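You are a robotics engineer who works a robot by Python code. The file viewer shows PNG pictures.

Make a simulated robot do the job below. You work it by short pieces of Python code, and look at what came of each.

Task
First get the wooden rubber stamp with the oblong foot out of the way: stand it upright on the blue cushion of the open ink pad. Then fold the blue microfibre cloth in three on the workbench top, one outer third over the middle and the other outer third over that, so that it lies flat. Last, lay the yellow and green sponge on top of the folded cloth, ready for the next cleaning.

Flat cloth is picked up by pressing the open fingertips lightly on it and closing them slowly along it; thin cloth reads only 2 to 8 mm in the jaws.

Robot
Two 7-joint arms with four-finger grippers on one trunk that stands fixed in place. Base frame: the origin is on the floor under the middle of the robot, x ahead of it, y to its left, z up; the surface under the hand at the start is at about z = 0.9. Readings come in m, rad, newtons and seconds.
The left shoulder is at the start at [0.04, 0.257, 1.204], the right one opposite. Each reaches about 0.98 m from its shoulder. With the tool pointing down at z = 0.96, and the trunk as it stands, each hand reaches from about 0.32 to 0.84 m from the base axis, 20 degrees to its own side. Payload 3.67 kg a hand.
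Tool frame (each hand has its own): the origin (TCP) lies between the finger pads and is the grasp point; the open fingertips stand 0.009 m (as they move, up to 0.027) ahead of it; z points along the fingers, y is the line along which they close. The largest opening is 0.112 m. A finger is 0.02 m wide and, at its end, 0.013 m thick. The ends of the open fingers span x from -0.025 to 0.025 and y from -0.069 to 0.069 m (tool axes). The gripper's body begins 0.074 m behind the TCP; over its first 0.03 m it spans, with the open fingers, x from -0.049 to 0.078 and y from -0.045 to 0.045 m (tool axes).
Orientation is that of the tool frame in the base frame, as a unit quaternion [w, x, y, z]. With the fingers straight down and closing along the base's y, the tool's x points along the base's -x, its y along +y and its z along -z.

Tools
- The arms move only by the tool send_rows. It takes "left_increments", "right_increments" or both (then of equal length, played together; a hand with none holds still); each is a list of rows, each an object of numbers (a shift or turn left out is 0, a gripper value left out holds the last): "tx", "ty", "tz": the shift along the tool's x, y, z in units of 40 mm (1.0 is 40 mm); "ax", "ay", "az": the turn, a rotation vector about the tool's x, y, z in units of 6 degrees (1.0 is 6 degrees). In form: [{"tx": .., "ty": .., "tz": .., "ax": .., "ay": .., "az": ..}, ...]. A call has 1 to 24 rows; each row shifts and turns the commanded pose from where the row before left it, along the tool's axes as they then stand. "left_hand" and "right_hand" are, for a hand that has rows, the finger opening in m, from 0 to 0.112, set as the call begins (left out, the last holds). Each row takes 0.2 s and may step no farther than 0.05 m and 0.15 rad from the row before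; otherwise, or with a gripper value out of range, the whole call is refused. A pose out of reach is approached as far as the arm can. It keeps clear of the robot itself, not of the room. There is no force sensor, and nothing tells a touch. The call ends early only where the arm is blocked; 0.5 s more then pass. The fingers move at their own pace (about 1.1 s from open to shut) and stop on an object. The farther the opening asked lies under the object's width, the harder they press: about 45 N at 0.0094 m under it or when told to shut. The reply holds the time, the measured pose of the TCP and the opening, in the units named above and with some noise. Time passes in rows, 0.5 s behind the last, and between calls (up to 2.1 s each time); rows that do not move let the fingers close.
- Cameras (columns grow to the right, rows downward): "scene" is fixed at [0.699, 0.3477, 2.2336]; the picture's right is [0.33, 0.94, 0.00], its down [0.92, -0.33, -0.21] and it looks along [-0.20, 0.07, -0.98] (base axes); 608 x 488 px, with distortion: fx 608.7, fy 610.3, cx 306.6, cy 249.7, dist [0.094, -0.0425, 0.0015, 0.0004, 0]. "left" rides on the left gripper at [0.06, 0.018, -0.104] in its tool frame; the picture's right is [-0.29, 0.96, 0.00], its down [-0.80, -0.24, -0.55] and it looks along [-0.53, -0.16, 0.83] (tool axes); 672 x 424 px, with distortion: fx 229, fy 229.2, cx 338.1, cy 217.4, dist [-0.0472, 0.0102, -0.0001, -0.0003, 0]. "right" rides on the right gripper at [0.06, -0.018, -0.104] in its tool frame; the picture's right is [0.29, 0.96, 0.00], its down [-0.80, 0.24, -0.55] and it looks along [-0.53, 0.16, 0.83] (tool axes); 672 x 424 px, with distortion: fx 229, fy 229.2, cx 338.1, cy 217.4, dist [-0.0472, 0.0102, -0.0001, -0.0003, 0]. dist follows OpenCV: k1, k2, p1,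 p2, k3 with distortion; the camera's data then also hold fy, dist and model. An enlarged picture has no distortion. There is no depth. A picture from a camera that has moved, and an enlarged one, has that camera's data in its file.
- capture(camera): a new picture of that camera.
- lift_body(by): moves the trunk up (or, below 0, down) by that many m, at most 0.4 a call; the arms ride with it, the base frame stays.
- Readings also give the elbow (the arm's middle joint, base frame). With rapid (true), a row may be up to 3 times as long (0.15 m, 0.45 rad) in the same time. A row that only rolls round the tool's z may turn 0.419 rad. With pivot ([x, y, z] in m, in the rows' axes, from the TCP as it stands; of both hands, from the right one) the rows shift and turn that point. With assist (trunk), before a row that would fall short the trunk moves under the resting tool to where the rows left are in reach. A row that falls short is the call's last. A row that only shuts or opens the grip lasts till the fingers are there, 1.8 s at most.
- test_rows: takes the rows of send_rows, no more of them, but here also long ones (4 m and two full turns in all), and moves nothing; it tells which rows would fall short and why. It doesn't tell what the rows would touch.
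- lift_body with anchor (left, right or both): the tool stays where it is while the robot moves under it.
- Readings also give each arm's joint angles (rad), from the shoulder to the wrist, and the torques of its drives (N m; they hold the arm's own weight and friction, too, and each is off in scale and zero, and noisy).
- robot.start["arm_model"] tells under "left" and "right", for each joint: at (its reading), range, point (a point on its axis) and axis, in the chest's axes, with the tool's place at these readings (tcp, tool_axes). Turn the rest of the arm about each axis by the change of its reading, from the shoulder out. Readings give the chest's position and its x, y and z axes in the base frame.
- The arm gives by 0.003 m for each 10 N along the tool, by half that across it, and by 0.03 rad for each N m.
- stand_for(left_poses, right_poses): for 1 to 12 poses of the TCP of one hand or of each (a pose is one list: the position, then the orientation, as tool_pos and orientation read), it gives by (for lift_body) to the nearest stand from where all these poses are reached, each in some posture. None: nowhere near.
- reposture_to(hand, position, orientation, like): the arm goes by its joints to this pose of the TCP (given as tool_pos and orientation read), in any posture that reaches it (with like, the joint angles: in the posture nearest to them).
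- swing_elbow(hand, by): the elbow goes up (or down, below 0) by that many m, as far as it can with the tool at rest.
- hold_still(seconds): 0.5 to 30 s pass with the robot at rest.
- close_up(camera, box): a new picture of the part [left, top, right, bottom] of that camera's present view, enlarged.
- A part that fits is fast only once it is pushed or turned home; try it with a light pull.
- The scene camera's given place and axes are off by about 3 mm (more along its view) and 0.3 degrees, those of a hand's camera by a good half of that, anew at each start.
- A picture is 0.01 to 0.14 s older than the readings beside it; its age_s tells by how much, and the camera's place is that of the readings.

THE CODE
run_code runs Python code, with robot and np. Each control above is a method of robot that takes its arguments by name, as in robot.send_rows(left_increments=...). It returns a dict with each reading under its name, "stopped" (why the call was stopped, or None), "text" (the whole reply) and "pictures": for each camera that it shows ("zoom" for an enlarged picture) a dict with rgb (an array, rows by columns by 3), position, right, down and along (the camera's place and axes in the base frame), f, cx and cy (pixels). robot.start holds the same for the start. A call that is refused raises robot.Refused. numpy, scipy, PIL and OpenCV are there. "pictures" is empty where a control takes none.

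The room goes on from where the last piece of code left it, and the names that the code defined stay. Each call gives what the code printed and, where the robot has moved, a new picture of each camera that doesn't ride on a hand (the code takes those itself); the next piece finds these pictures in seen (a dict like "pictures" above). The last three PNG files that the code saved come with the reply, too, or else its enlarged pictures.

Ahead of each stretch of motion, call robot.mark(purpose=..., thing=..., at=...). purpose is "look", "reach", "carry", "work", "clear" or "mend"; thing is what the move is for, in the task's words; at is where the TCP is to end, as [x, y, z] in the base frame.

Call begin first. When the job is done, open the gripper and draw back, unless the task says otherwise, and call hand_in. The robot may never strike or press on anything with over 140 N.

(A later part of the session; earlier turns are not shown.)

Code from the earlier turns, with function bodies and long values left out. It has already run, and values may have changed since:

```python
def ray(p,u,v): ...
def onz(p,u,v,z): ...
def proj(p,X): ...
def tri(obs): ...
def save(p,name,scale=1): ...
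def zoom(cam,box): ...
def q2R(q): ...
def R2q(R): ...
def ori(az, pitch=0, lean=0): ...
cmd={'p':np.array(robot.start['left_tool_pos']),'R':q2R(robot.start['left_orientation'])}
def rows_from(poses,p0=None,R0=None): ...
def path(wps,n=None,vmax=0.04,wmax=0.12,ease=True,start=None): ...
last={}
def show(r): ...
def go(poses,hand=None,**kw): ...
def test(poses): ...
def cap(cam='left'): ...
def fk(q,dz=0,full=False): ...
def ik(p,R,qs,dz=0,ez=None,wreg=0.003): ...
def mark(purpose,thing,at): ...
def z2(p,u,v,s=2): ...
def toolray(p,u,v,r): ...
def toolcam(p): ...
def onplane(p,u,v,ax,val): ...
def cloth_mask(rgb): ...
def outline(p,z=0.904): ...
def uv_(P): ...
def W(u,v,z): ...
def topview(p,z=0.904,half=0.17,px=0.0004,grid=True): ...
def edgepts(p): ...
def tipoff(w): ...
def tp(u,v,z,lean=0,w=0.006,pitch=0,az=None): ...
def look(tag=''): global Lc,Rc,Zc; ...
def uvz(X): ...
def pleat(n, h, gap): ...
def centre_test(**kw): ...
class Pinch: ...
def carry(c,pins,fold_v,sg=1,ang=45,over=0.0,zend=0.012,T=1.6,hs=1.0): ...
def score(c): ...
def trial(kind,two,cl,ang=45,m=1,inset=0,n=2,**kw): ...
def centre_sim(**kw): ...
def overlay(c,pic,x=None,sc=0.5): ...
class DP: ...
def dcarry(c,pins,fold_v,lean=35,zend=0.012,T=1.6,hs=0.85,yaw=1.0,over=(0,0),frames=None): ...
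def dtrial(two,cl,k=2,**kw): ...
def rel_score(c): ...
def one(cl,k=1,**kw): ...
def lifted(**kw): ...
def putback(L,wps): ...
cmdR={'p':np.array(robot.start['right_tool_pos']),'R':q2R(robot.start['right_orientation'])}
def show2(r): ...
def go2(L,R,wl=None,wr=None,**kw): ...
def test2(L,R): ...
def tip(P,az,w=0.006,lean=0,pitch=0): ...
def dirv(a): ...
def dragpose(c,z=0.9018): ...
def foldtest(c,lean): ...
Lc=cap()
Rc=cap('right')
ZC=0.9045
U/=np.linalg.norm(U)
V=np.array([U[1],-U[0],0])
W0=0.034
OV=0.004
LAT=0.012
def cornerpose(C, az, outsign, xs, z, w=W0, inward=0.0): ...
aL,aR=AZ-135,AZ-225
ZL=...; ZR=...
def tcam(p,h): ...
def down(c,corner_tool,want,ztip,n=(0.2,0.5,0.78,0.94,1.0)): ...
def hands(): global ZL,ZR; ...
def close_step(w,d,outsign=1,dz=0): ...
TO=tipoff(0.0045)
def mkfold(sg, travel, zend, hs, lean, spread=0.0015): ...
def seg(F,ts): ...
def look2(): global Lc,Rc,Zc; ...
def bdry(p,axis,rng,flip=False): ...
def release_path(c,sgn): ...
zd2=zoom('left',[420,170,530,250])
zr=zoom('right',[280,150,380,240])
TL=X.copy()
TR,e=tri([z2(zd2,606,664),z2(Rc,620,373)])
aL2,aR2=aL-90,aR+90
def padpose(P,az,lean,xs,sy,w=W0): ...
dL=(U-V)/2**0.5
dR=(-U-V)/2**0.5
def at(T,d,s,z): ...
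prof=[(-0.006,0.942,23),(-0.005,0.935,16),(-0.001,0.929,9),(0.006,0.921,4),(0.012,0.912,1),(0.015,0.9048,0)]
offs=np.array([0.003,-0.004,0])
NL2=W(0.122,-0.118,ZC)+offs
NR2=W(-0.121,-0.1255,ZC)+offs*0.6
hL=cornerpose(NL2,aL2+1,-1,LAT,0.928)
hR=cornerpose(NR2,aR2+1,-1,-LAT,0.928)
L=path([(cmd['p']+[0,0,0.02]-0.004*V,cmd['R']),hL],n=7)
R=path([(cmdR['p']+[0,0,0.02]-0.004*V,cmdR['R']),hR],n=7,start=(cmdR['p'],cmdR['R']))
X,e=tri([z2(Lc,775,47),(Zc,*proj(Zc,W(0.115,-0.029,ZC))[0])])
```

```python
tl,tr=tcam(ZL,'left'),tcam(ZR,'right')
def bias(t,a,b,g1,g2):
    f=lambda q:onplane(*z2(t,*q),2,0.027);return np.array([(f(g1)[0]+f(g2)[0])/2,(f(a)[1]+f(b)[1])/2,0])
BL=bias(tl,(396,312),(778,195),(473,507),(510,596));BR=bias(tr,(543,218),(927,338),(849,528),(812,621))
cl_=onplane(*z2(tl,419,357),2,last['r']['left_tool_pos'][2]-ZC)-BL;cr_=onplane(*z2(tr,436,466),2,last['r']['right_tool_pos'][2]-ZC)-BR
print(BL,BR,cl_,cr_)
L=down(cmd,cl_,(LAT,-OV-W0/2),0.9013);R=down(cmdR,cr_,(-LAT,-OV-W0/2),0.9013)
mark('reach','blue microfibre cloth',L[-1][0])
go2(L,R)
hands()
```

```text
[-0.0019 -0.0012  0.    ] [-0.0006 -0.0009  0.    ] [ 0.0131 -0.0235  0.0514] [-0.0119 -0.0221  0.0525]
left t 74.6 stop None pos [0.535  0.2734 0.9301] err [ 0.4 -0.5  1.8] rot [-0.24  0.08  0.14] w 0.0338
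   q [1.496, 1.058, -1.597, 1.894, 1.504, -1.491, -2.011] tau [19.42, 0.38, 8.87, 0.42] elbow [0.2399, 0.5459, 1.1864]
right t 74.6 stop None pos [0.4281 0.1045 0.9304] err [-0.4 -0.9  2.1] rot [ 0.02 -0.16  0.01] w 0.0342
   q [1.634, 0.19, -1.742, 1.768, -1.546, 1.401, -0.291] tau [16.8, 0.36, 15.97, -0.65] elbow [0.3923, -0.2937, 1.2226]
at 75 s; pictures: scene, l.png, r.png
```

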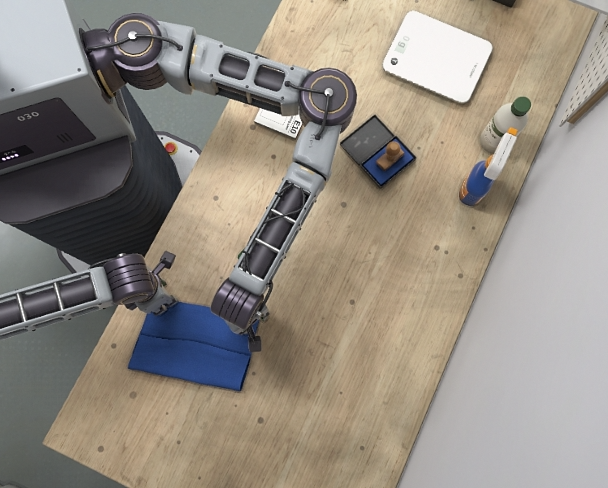

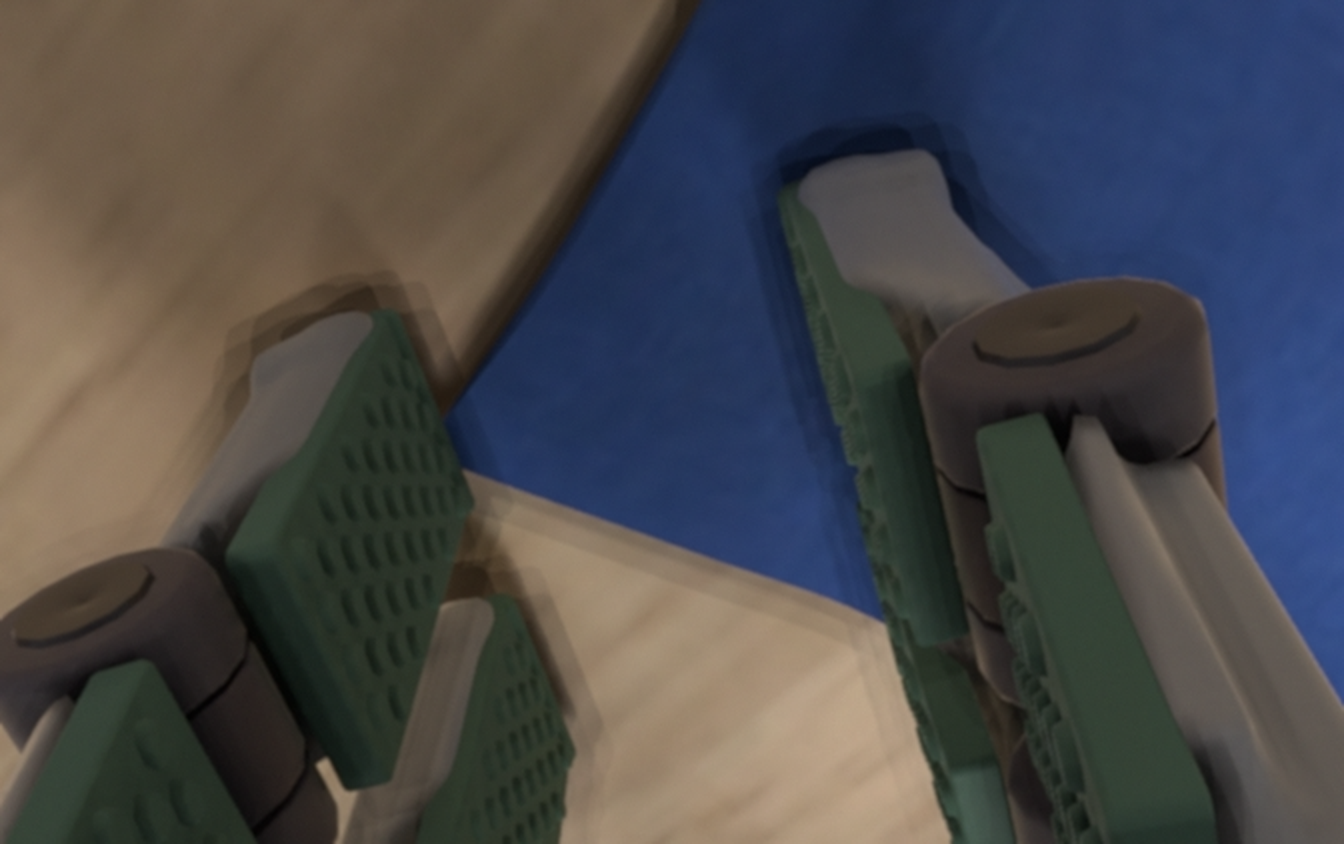

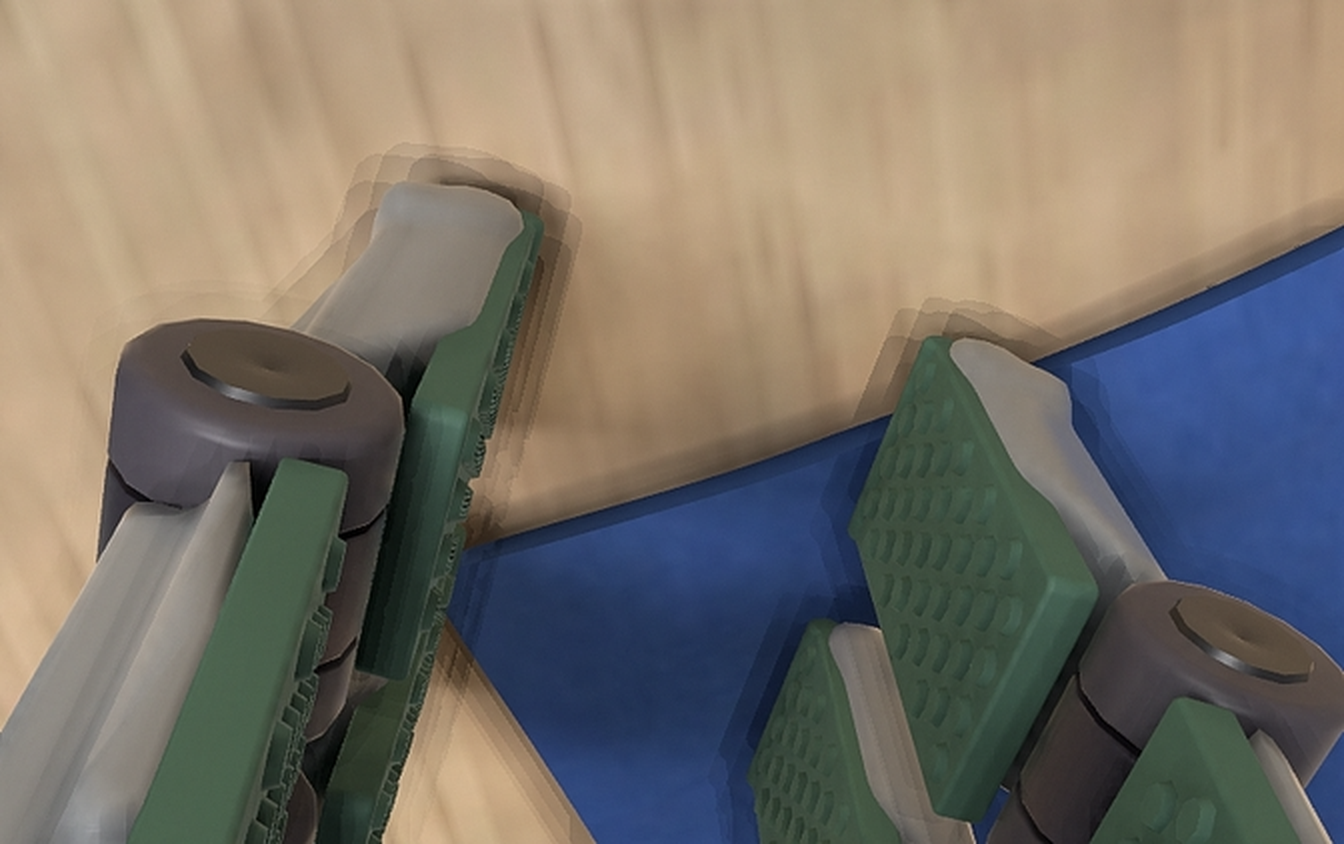

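```python
mark('work','blue microfibre cloth',cmd['p']+0.0145*cmd['R'].apply([0,1,0]))
close_step(0.026,0.005,-1);close_step(0.018,0.004,-1);close_step(0.011,0.0035,-1,dz=-0.0003);close_step(0.0,0.002,-1,dz=-0.0005)
hands()
Zc=zoom('scene',[105,280,290,445]);save(topview(Zc),'top.png')
```

```text
left t 75.4 stop None pos [0.5359 0.2687 0.9314] err [-0.2 -0.4  3.1] rot [-0.23 -0.03  0.14] w 0.0262
   q [1.51, 1.047, -1.616, 1.888, 1.51, -1.482, -2.004] tau [20.49, 1.61, 9.26, 1.17] elbow [0.2423, 0.5428, 1.1926]
right t 75.4 stop None pos [0.4327 0.1051 0.93  ] err [-0.6 -1.8  1.7] rot [ 0.02 -0.16  0.01] w 0.0251
   q [1.632, 0.185, -1.742, 1.754, -1.548, 1.4, -0.3] tau [16.21, 0.03, 15.02, -1.09] elbow [0.3921, -0.2893, 1.2244]
left t 76.2 stop None pos [0.5377 0.2645 0.9324] err [ 0.5 -0.7  4.1] rot [ 0.03 -0.23  0.14] w 0.0182
   q [1.51, 1.037, -1.616, 1.888, 1.503, -1.484, -1.991] tau [20.92, -0.38, 9.27, 0.45] elbow [0.2462, 0.5412, 1.1922]
right t 76.2 stop None pos [0.437  0.1073 0.9306] err [-0.2 -0.7  2.3] rot [ 0.02 -0.16  0.01] w 0.0181
   q [1.63, 0.18, -1.742, 1.738, -1.546, 1.401, -0.311] tau [16.97, 0.11, 15.6, -1.0] elbow [0.3909, -0.2891, 1.219]
left t 77.0 stop None pos [0.539  0.2611 0.9297] err [ 0.8 -0.8  1.7] rot [-0.08 -0.24  0.14] w 0.0111
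   q [1.508, 1.028, -1.614, 1.885, 1.503, -1.484, -1.986] tau [21.29, -0.33, 9.41, 0.9] elbow [0.2493, 0.5394, 1.1876]
right t 77.0 stop None pos [0.44   0.1079 0.9306] err [-0.5 -1.1  2.6] rot [-0.11 -0.34  0.01] w 0.011
   q [1.63, 0.175, -1.742, 1.726, -1.546, 1.403, -0.316] tau [16.7, 0.23, 15.37, -0.56] elbow [0.3902, -0.2875, 1.2221]
left t 77.9 stop None pos [0.5394 0.2581 0.9275] err [ 0.6 -1.9 -0. ] rot [ 0.03 -0.23  0.14] w 0.0036
   q [1.506, 1.023, -1.614, 1.885, 1.501, -1.482, -1.983] tau [21.41, 0.81, 9.56, 1.21] elbow [0.2497, 0.5424, 1.1861]
right t 77.9 stop None pos [0.4422 0.1091 0.9283] err [-0.2 -0.5  0.8] rot [-0.27 -0.37  0.17] w 0.0039
   q [1.628, 0.171, -1.744, 1.717, -1.546, 1.405, -0.323] tau [17.39, 0.66, 14.55, -0.21] elbow [0.3914, -0.2862, 1.221]
at 78 s; pictures: scene, l.png, r.png, top.png
```

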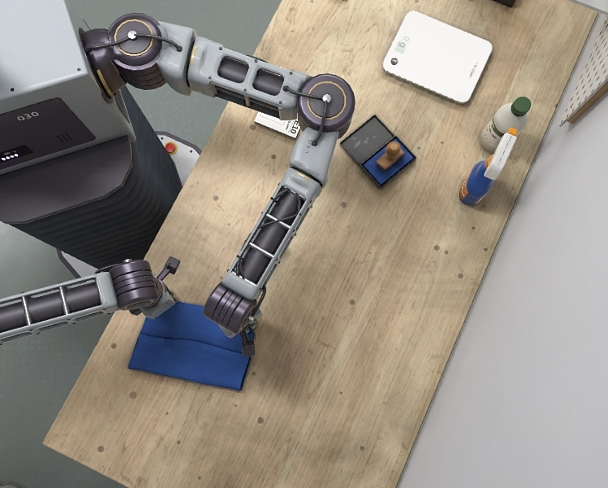

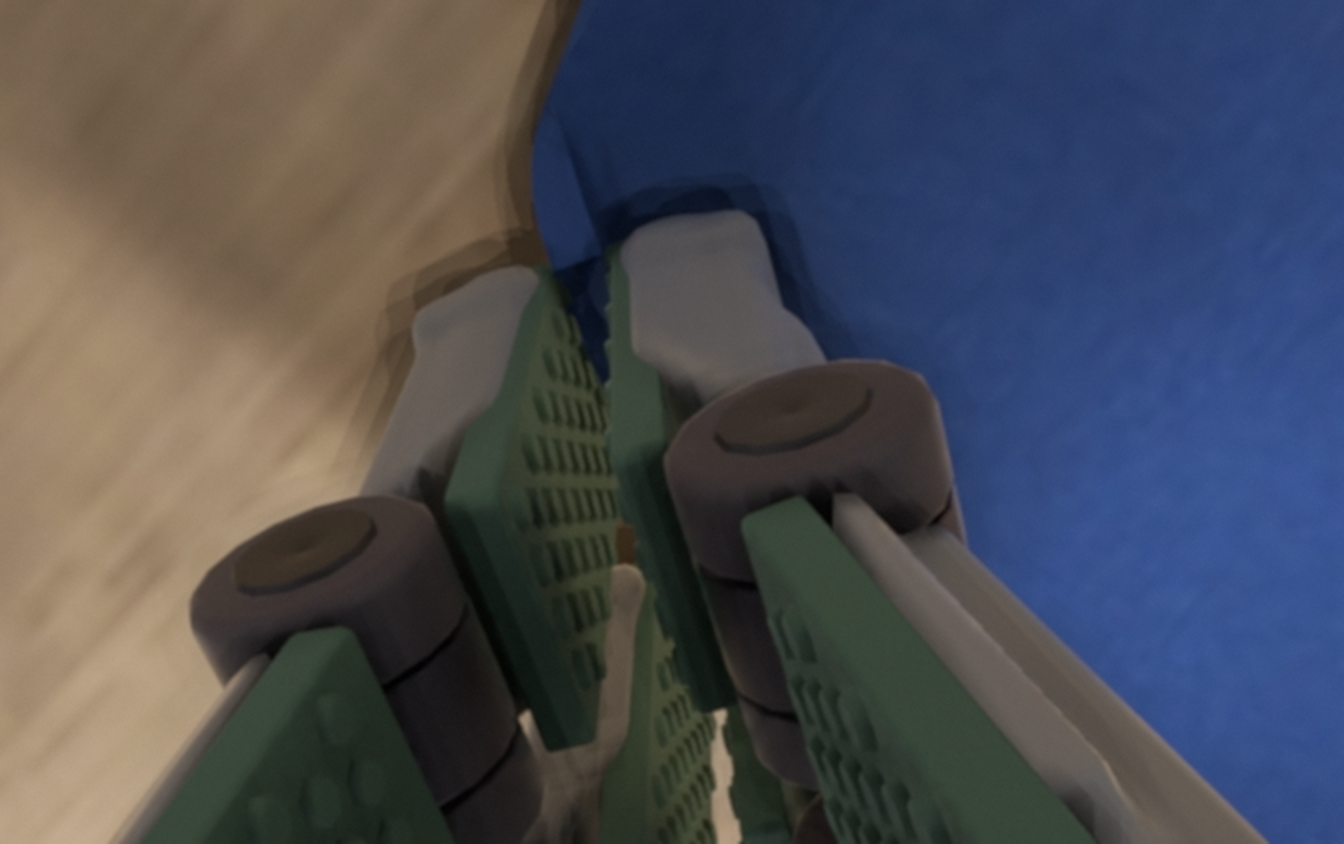

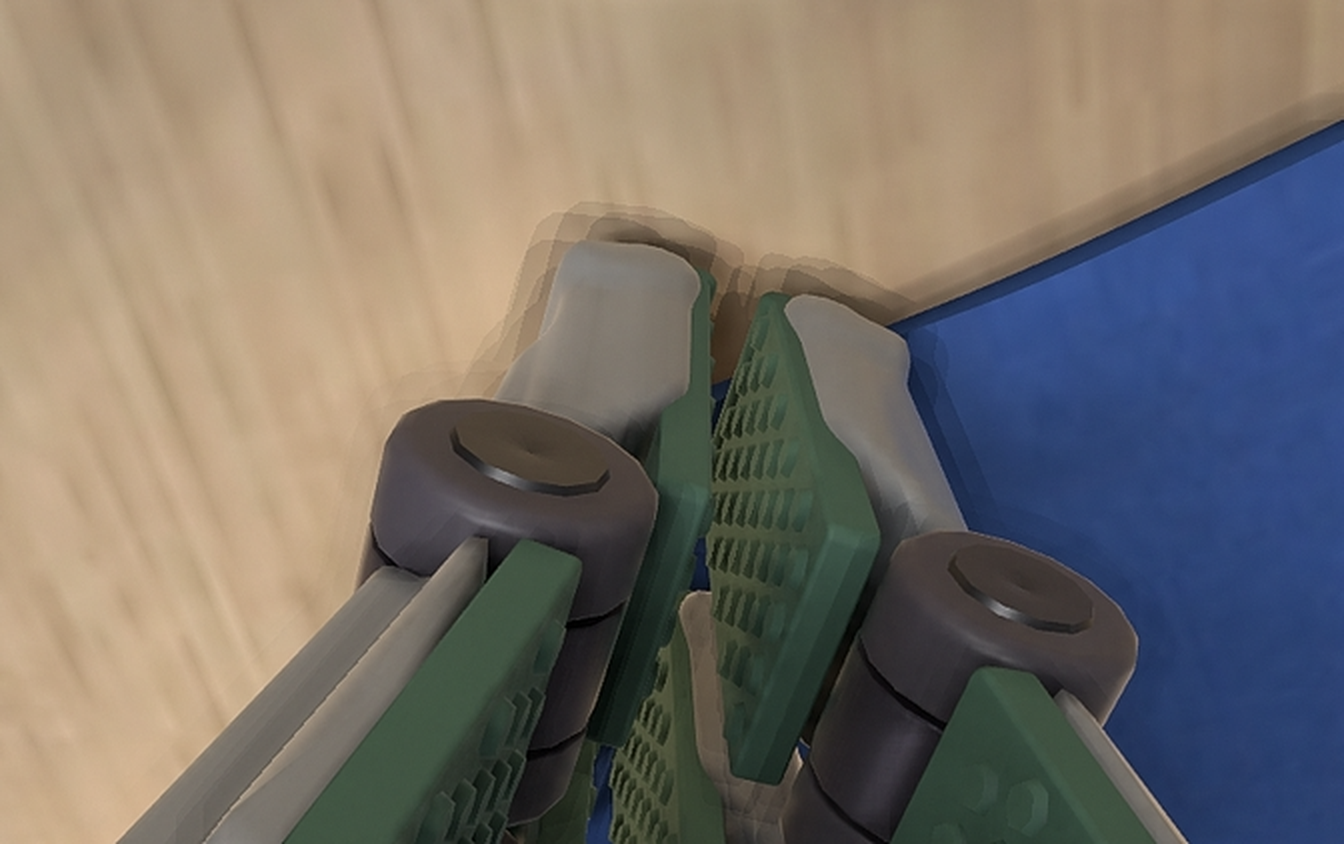

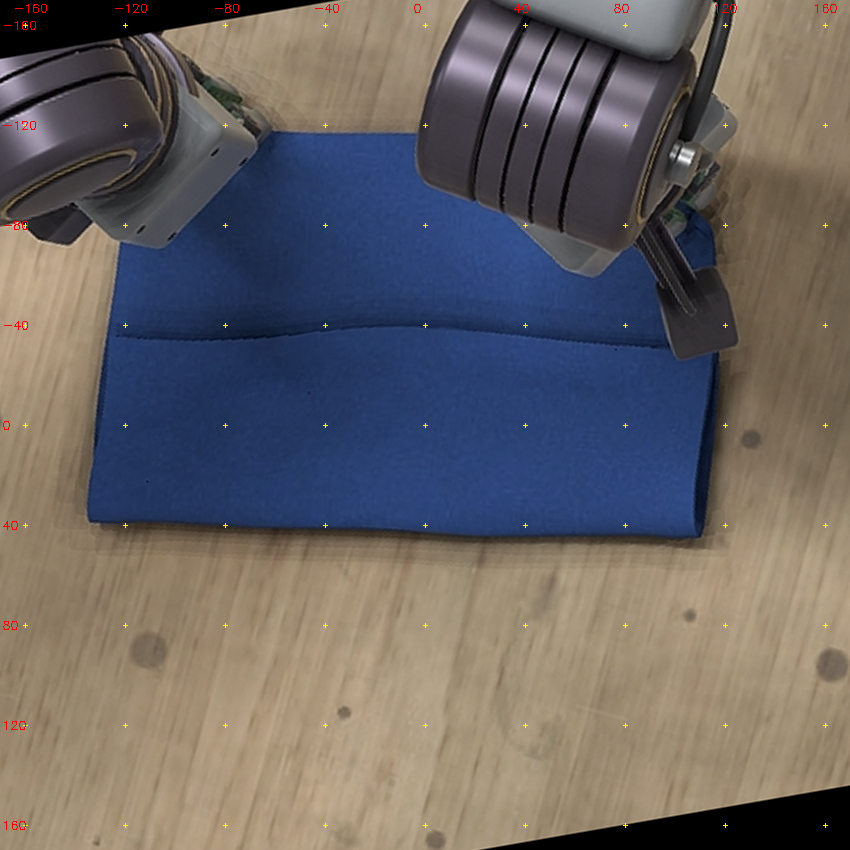

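```python
XS=(LAT,-LAT);AZS=(aL2+1,aR2+1)
F0=mkfold(1,0.113,0.927,0.044,28)
def F(t):
    k=(1-np.cos(np.pi*t))/2
    (pl,Rl),(pr,Rr)=F0(t);return [(pl-0.006*k*U,Rl),(pr-0.006*k*U+0.001*k*V,Rr)]
for t in (0,0.5,1): print(t,[uvz(p+R.apply([xs,0,TO])) for (p,R),xs in zip(F(t),XS)],F(t)[0][1].apply([0,0,1]),F(t)[1][1].apply([0,0,1]))
L,R=seg(F,np.linspace(0.1,1,10))
def rel(c,sgn):
    return release_path({'p':c[0],'R':c[1]},sgn)
t=test2(L+rel(L[-1],1)[-1:],R+rel(R[-1],1)[-1:])
if 'every row' in t['text']:
    L,R=seg(F,[0.03,0.09,0.16,0.23,0.29,0.33])
    mark('work','blue microfibre cloth',F(1)[0][0])
    go2(L,R);look2()
```

```text
0 [array([ 0.0978, -0.0889,  0.9037]), array([-0.0974, -0.0989,  0.9037])] [ 0.  0. -1.] [ 0.  0. -1.]
0.5 [array([ 0.0963, -0.0324,  0.9594]), array([-0.1019, -0.0419,  0.9594])] [-0.2129  0.1148 -0.9703] [-0.2129  0.1148 -0.9703]
1 [array([0.0933, 0.0241, 0.927 ]), array([-0.1049,  0.0151,  0.927 ])] [-0.4498 -0.1346 -0.8829] [-0.1346  0.4498 -0.8829]
every row is in reach
left t 80.3 stop None pos [0.5698 0.2374 0.9758] err [ 0.7 -1.   1.9] rot [0.05 0.17 0.2 ] w 0.0036
   q [1.578, 0.82, -1.6, 1.676, 1.587, -1.707, -1.475] tau [26.76, 1.69, 10.49, -0.28] elbow [0.3036, 0.4884, 1.2083]
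right t 80.3 stop None pos [0.4751 0.0922 0.9747] err [-0.3 -0.4  0.8] rot [-0.01 -0.34  0.25] w 0.0034
   q [1.637, 0.215, -1.662, 1.585, -1.354, 1.491, 0.005] tau [18.67, 0.91, 17.54, -0.51] elbow [0.3906, -0.3005, 1.2254]
at 80 s; pictures: scene, l.png, r.png, top.png
```

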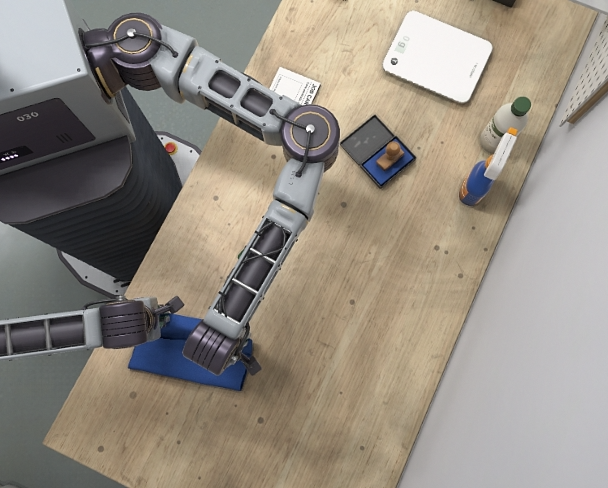

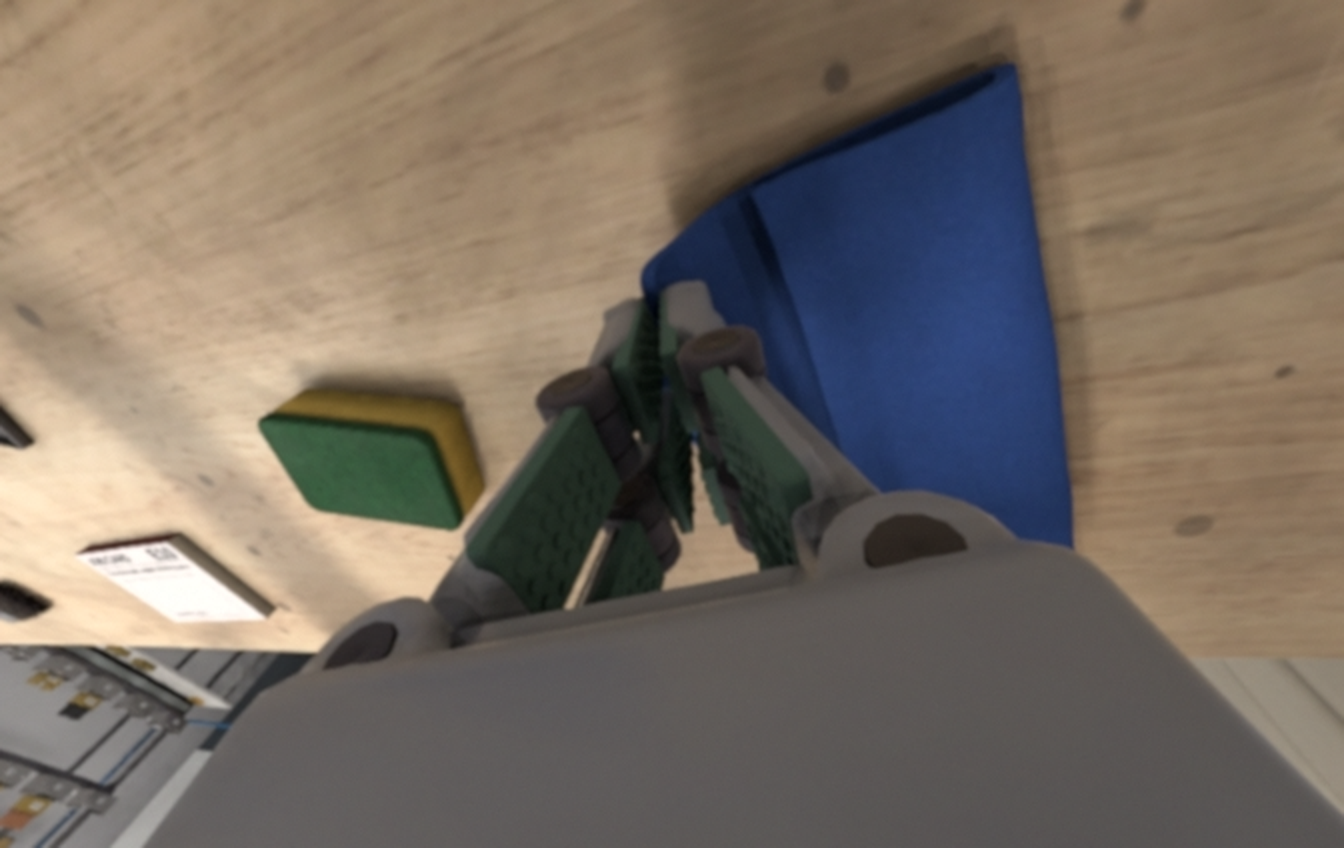

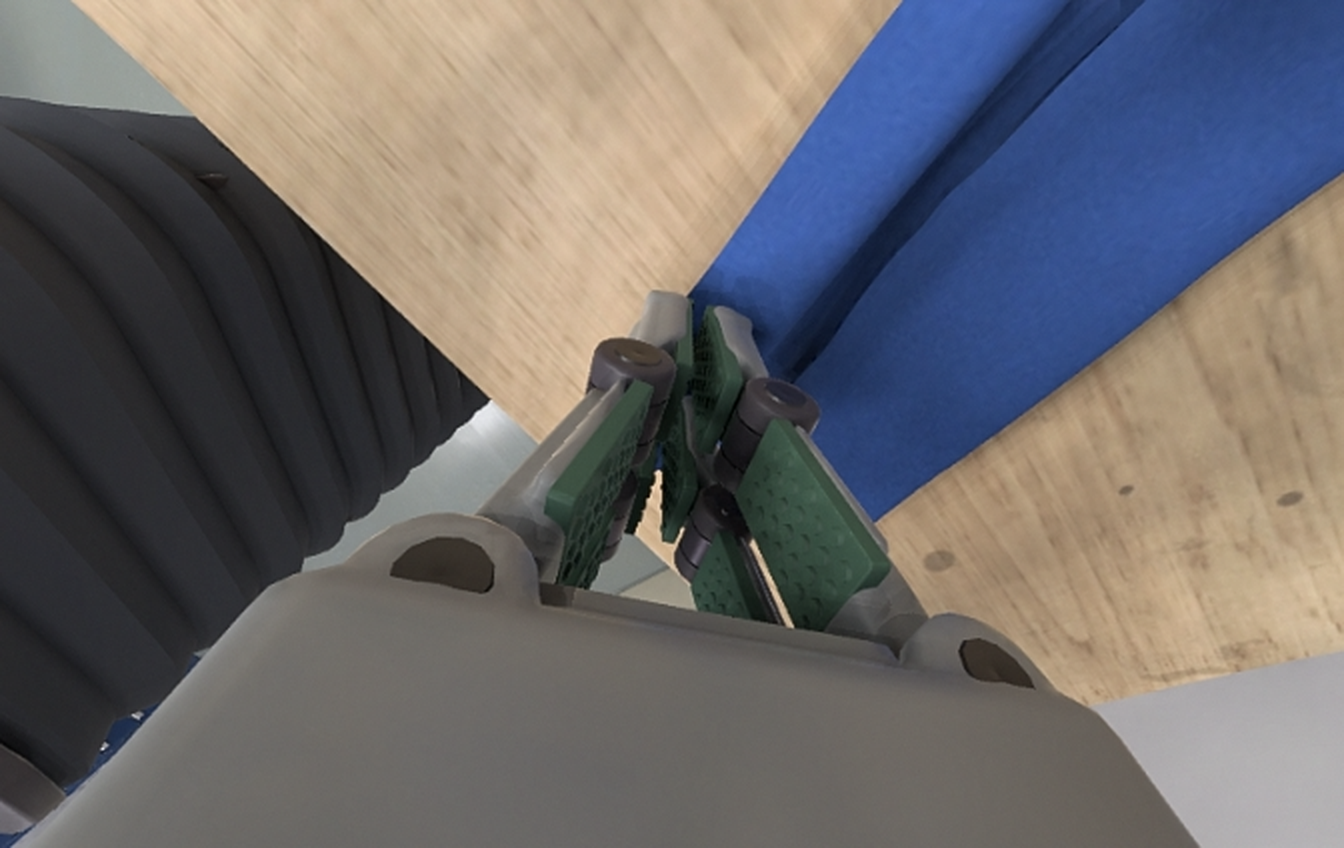

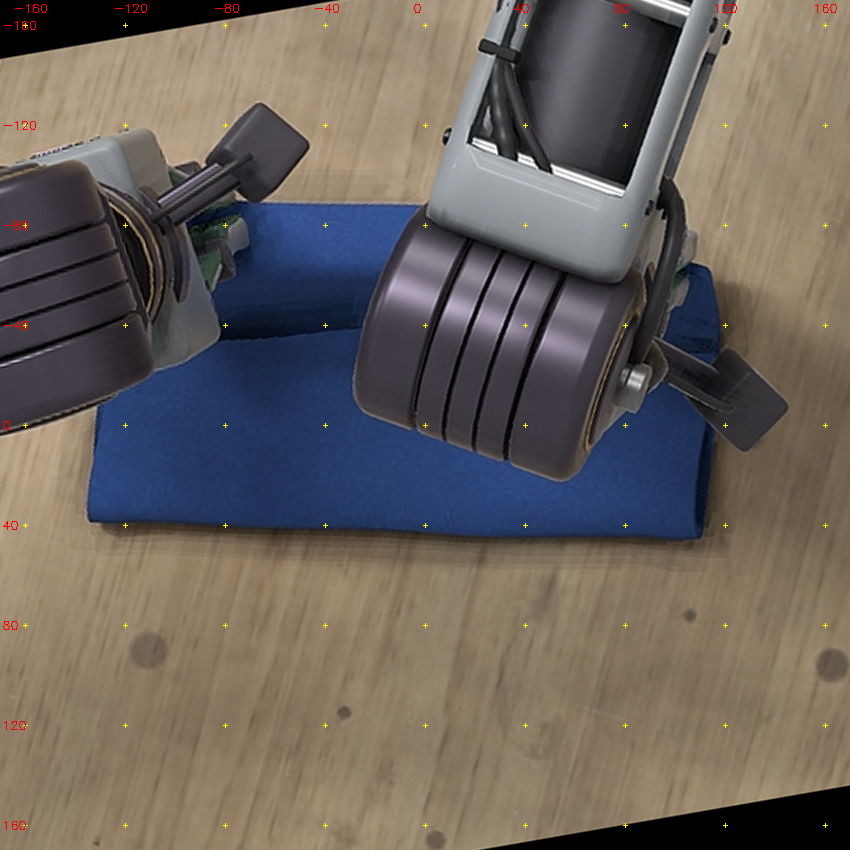

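```python
ts=[0.37,0.44,0.52,0.60,0.68,0.76,0.83,0.88,0.91]
L,R=seg(F,ts);dz=[-0.004*np.sin(np.pi*np.clip((t-0.33)/0.67,0,1)) for t in ts]
L=[(p+[0,0,d],Rr) for (p,Rr),d in zip(L,dz)];R=[(p+[0,0,d],Rr) for (p,Rr),d in zip(R,dz)]
go2(L,R);look2()
```

```text
left t 83.2 stop None pos [0.6571 0.195  0.9579] err [ 0.  -0.1 -0.2] rot [ 0.04 -0.1  -0.34] w 0.0031
   q [1.522, 0.4, -1.58, 0.878, 1.815, -1.874, -0.913] tau [34.0, 1.0, 8.01, 0.58] elbow [0.3787, 0.363, 1.1833]
right t 83.2 stop None pos [0.5556 0.0305 0.959 ] err [ 0.5 -1.7  0.9] rot [-0.16 -0.04 -0.13] w 0.0034
   q [1.553, 0.476, -1.635, 1.543, -1.218, 1.241, 0.562] tau [20.76, -0.09, 18.22, -0.01] elbow [0.3643, -0.3875, 1.1922]
at 83 s; pictures: scene, l.png, r.png, top.png
```

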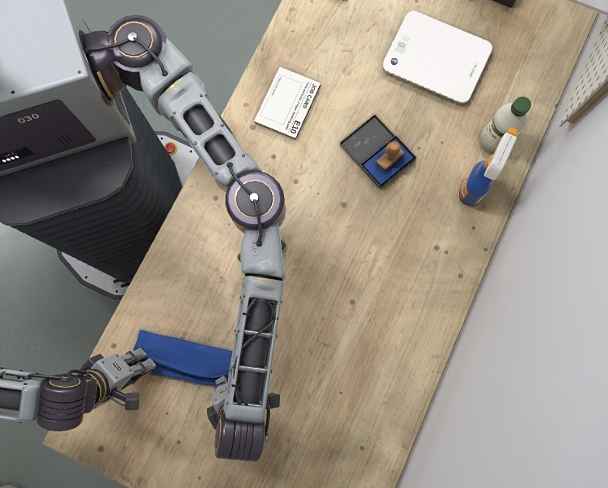

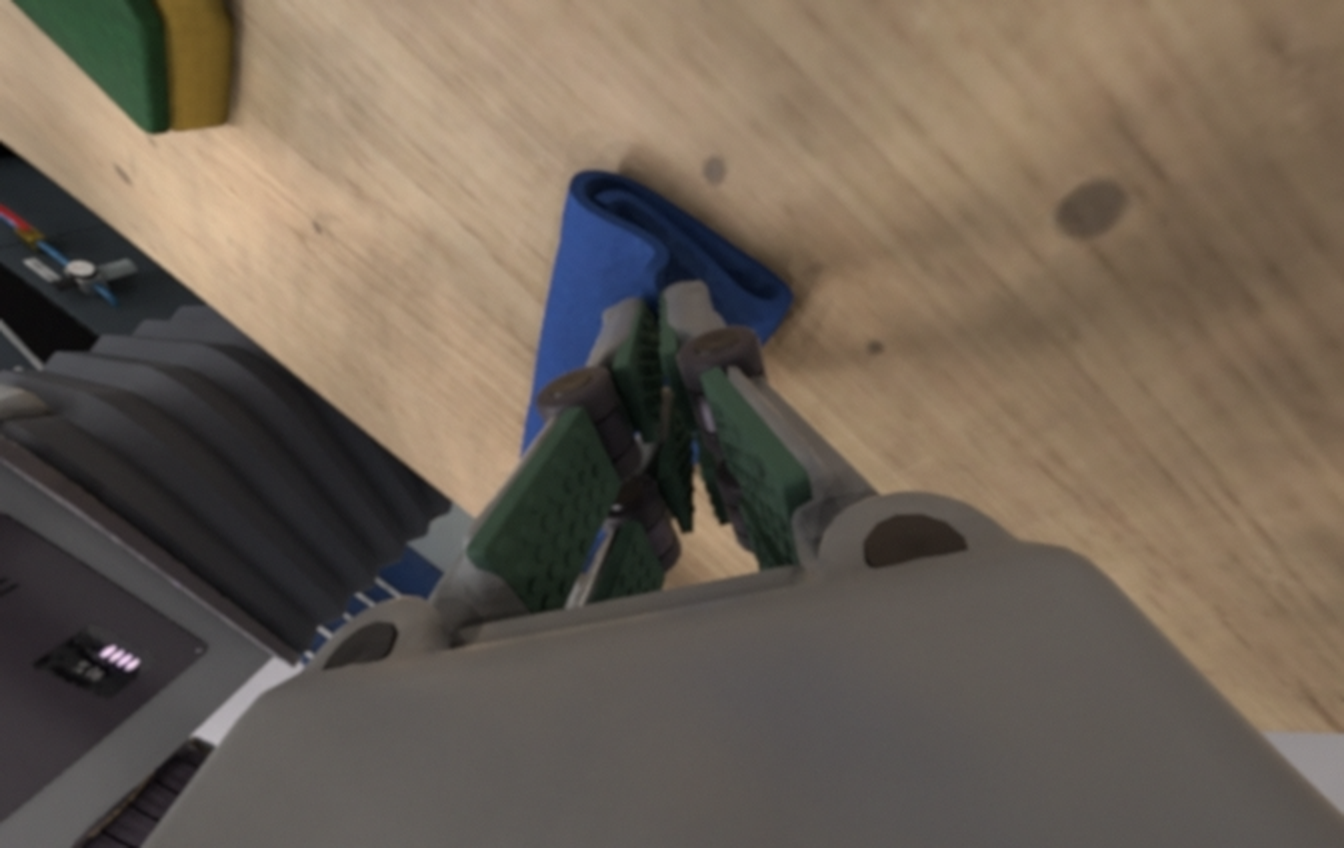

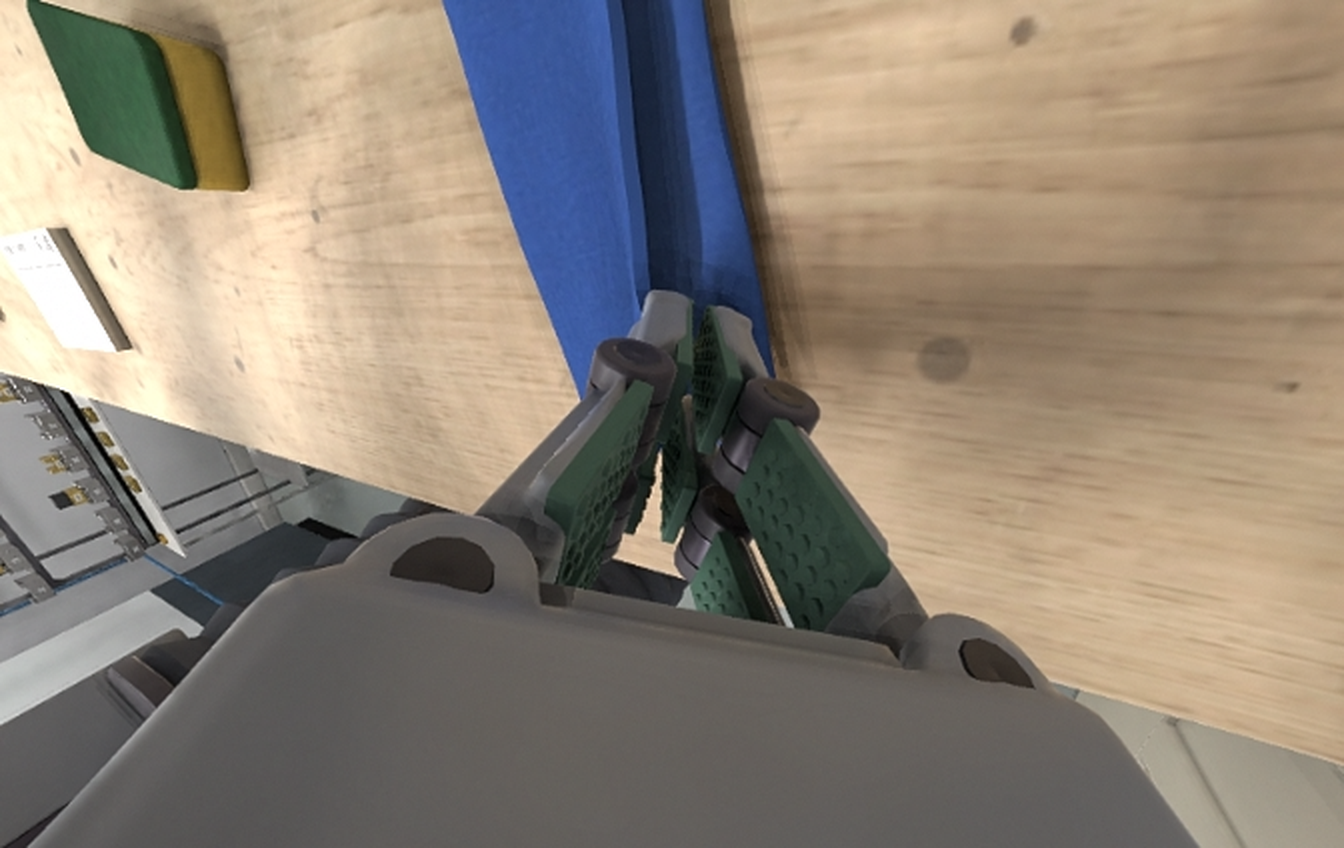

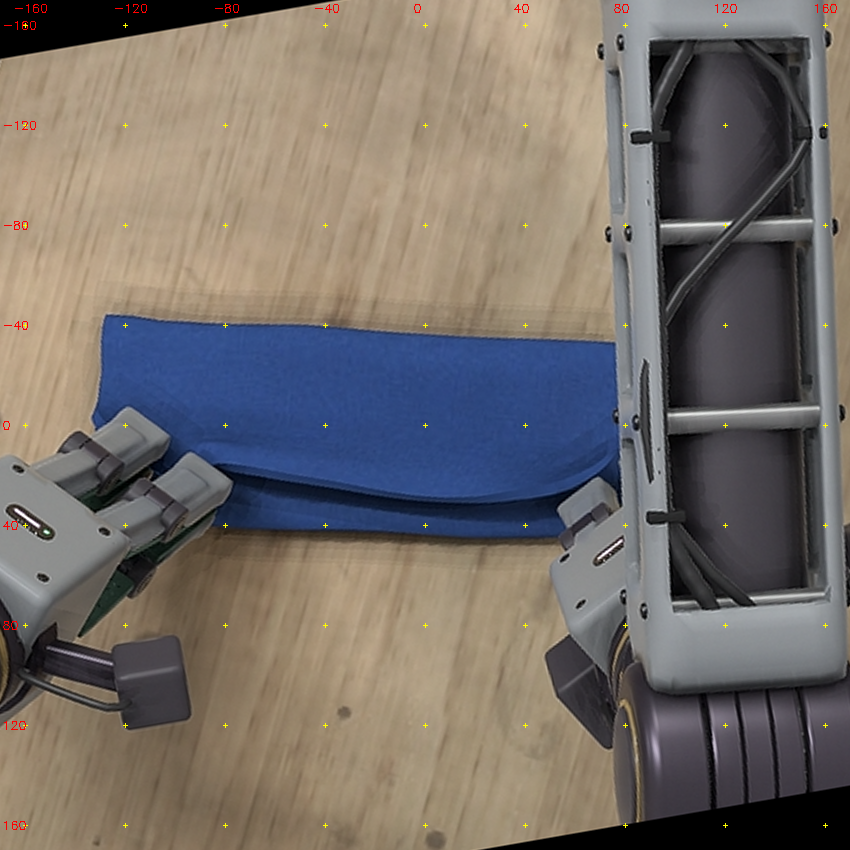

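```python
L,R=seg(F,[0.94,0.97,0.99,1.0])
L=[(p+[0,0,-0.002]-0.001*V,Rr) for p,Rr in L];R=[(p+[0,0,-0.002],Rr) for p,Rr in R]
go2(L,R)
Zc=zoom('scene',[105,300,290,430]);save(topview(Zc),'top.png')
za=zoom('scene',[195,340,265,400]);save(za,'z1.png',1.5)
zb=zoom('scene',[115,325,185,385]);save(zb,'z2.png',1.5)
```

```text
left t 84.6 stop None pos [0.6617 0.1965 0.9471] err [1.3 0.  0. ] rot [-0.   -0.05  0.1 ] w 0.0031
   q [1.491, 0.387, -1.555, 0.808, 1.848, -1.871, -0.819] tau [33.58, -0.38, 7.72, 0.87] elbow [0.3743, 0.3584, 1.1772]
right t 84.6 stop None pos [0.5548 0.0268 0.949 ] err [-1.6 -1.1  1.9] rot [-0.18  0.01 -0.18] w 0.0034
   q [1.531, 0.531, -1.641, 1.597, -1.239, 1.148, 0.686] tau [20.03, -0.29, 18.03, 0.3] elbow [0.3593, -0.405, 1.1863]
at 85 s; pictures: scene, top.png, z1.png, z2.png
```

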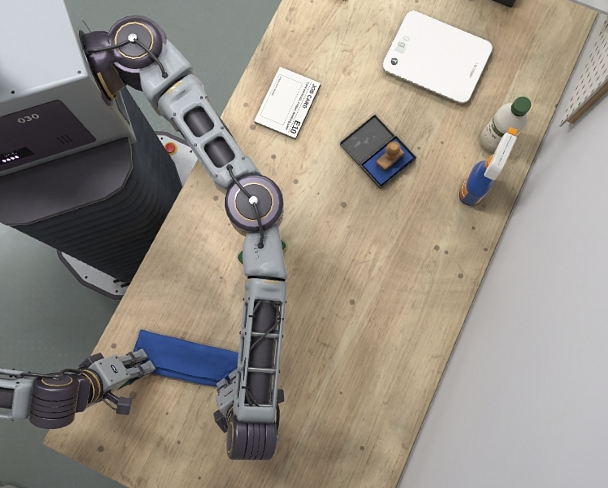

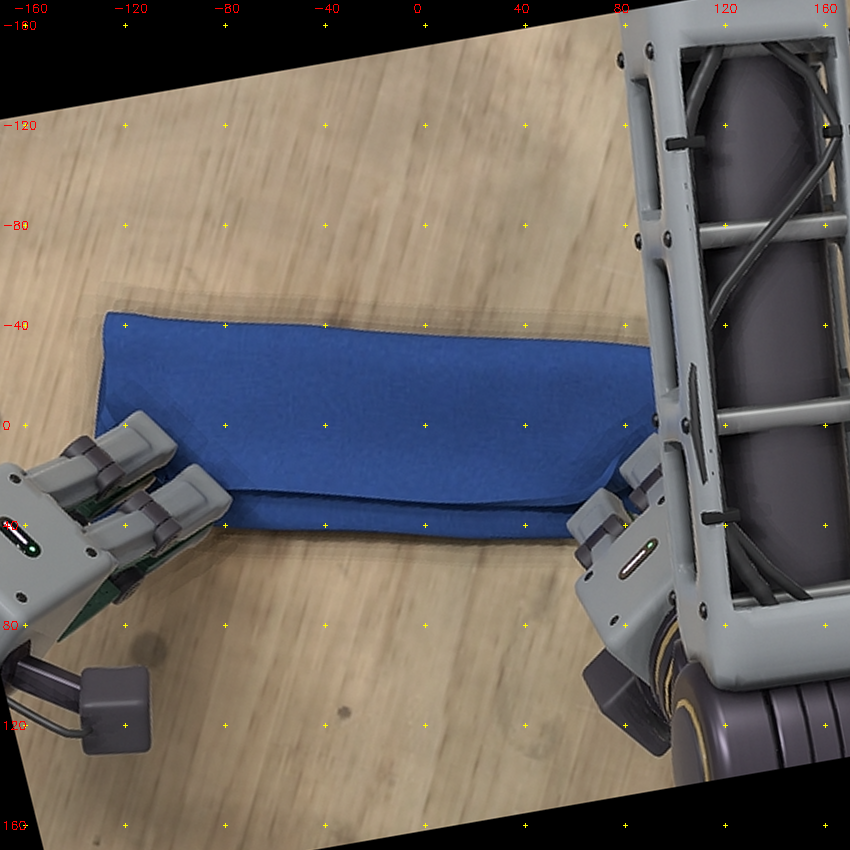

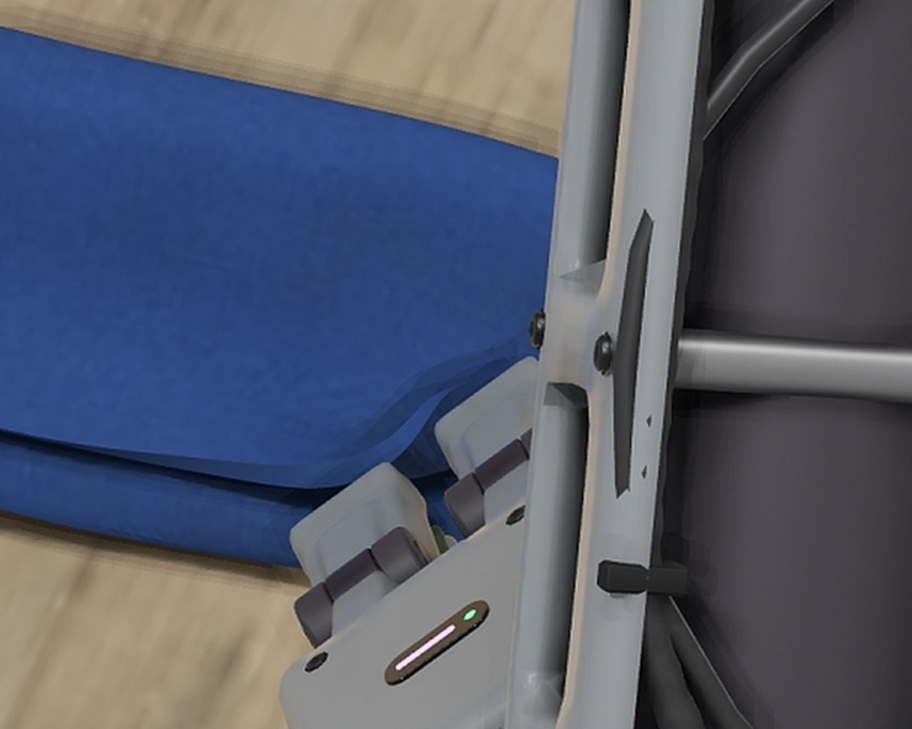

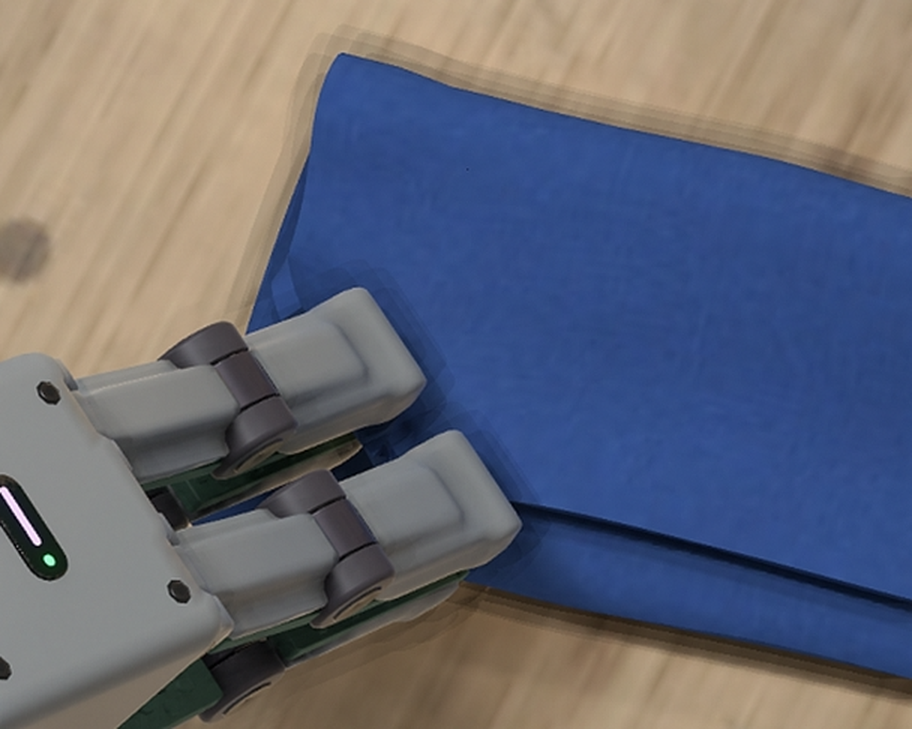

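```python
L=release_path(cmd,1);R=release_path(cmdR,1)
t=test2(L,R)
mark('clear','blue microfibre cloth',L[-1][0])
go2(L,R,wl=0.018,wr=0.02)
look2()
```

```text
every row is in reach
left t 86.4 stop None pos [0.6916 0.206  0.9667] err [ 3.4  1.2 -0.4] rot [-0.   -0.05  0.1 ] w 0.0181
   q [1.524, 0.218, -1.559, 0.466, 1.808, -1.943, -0.988] tau [35.09, 0.18, 4.88, 0.69] elbow [0.3922, 0.301, 1.1851]
right t 86.4 stop None pos [ 0.5648 -0.0015  0.9697] err [ 0.1 -1.6  2.6] rot [-0.09  0.17 -0.27] w 0.0198
   q [1.548, 0.585, -1.618, 1.602, -1.211, 1.196, 0.648] tau [20.04, -0.48, 18.52, -0.17] elbow [0.3515, -0.4241, 1.1915]
at 86 s; pictures: scene, l.png, r.png, top.png
```

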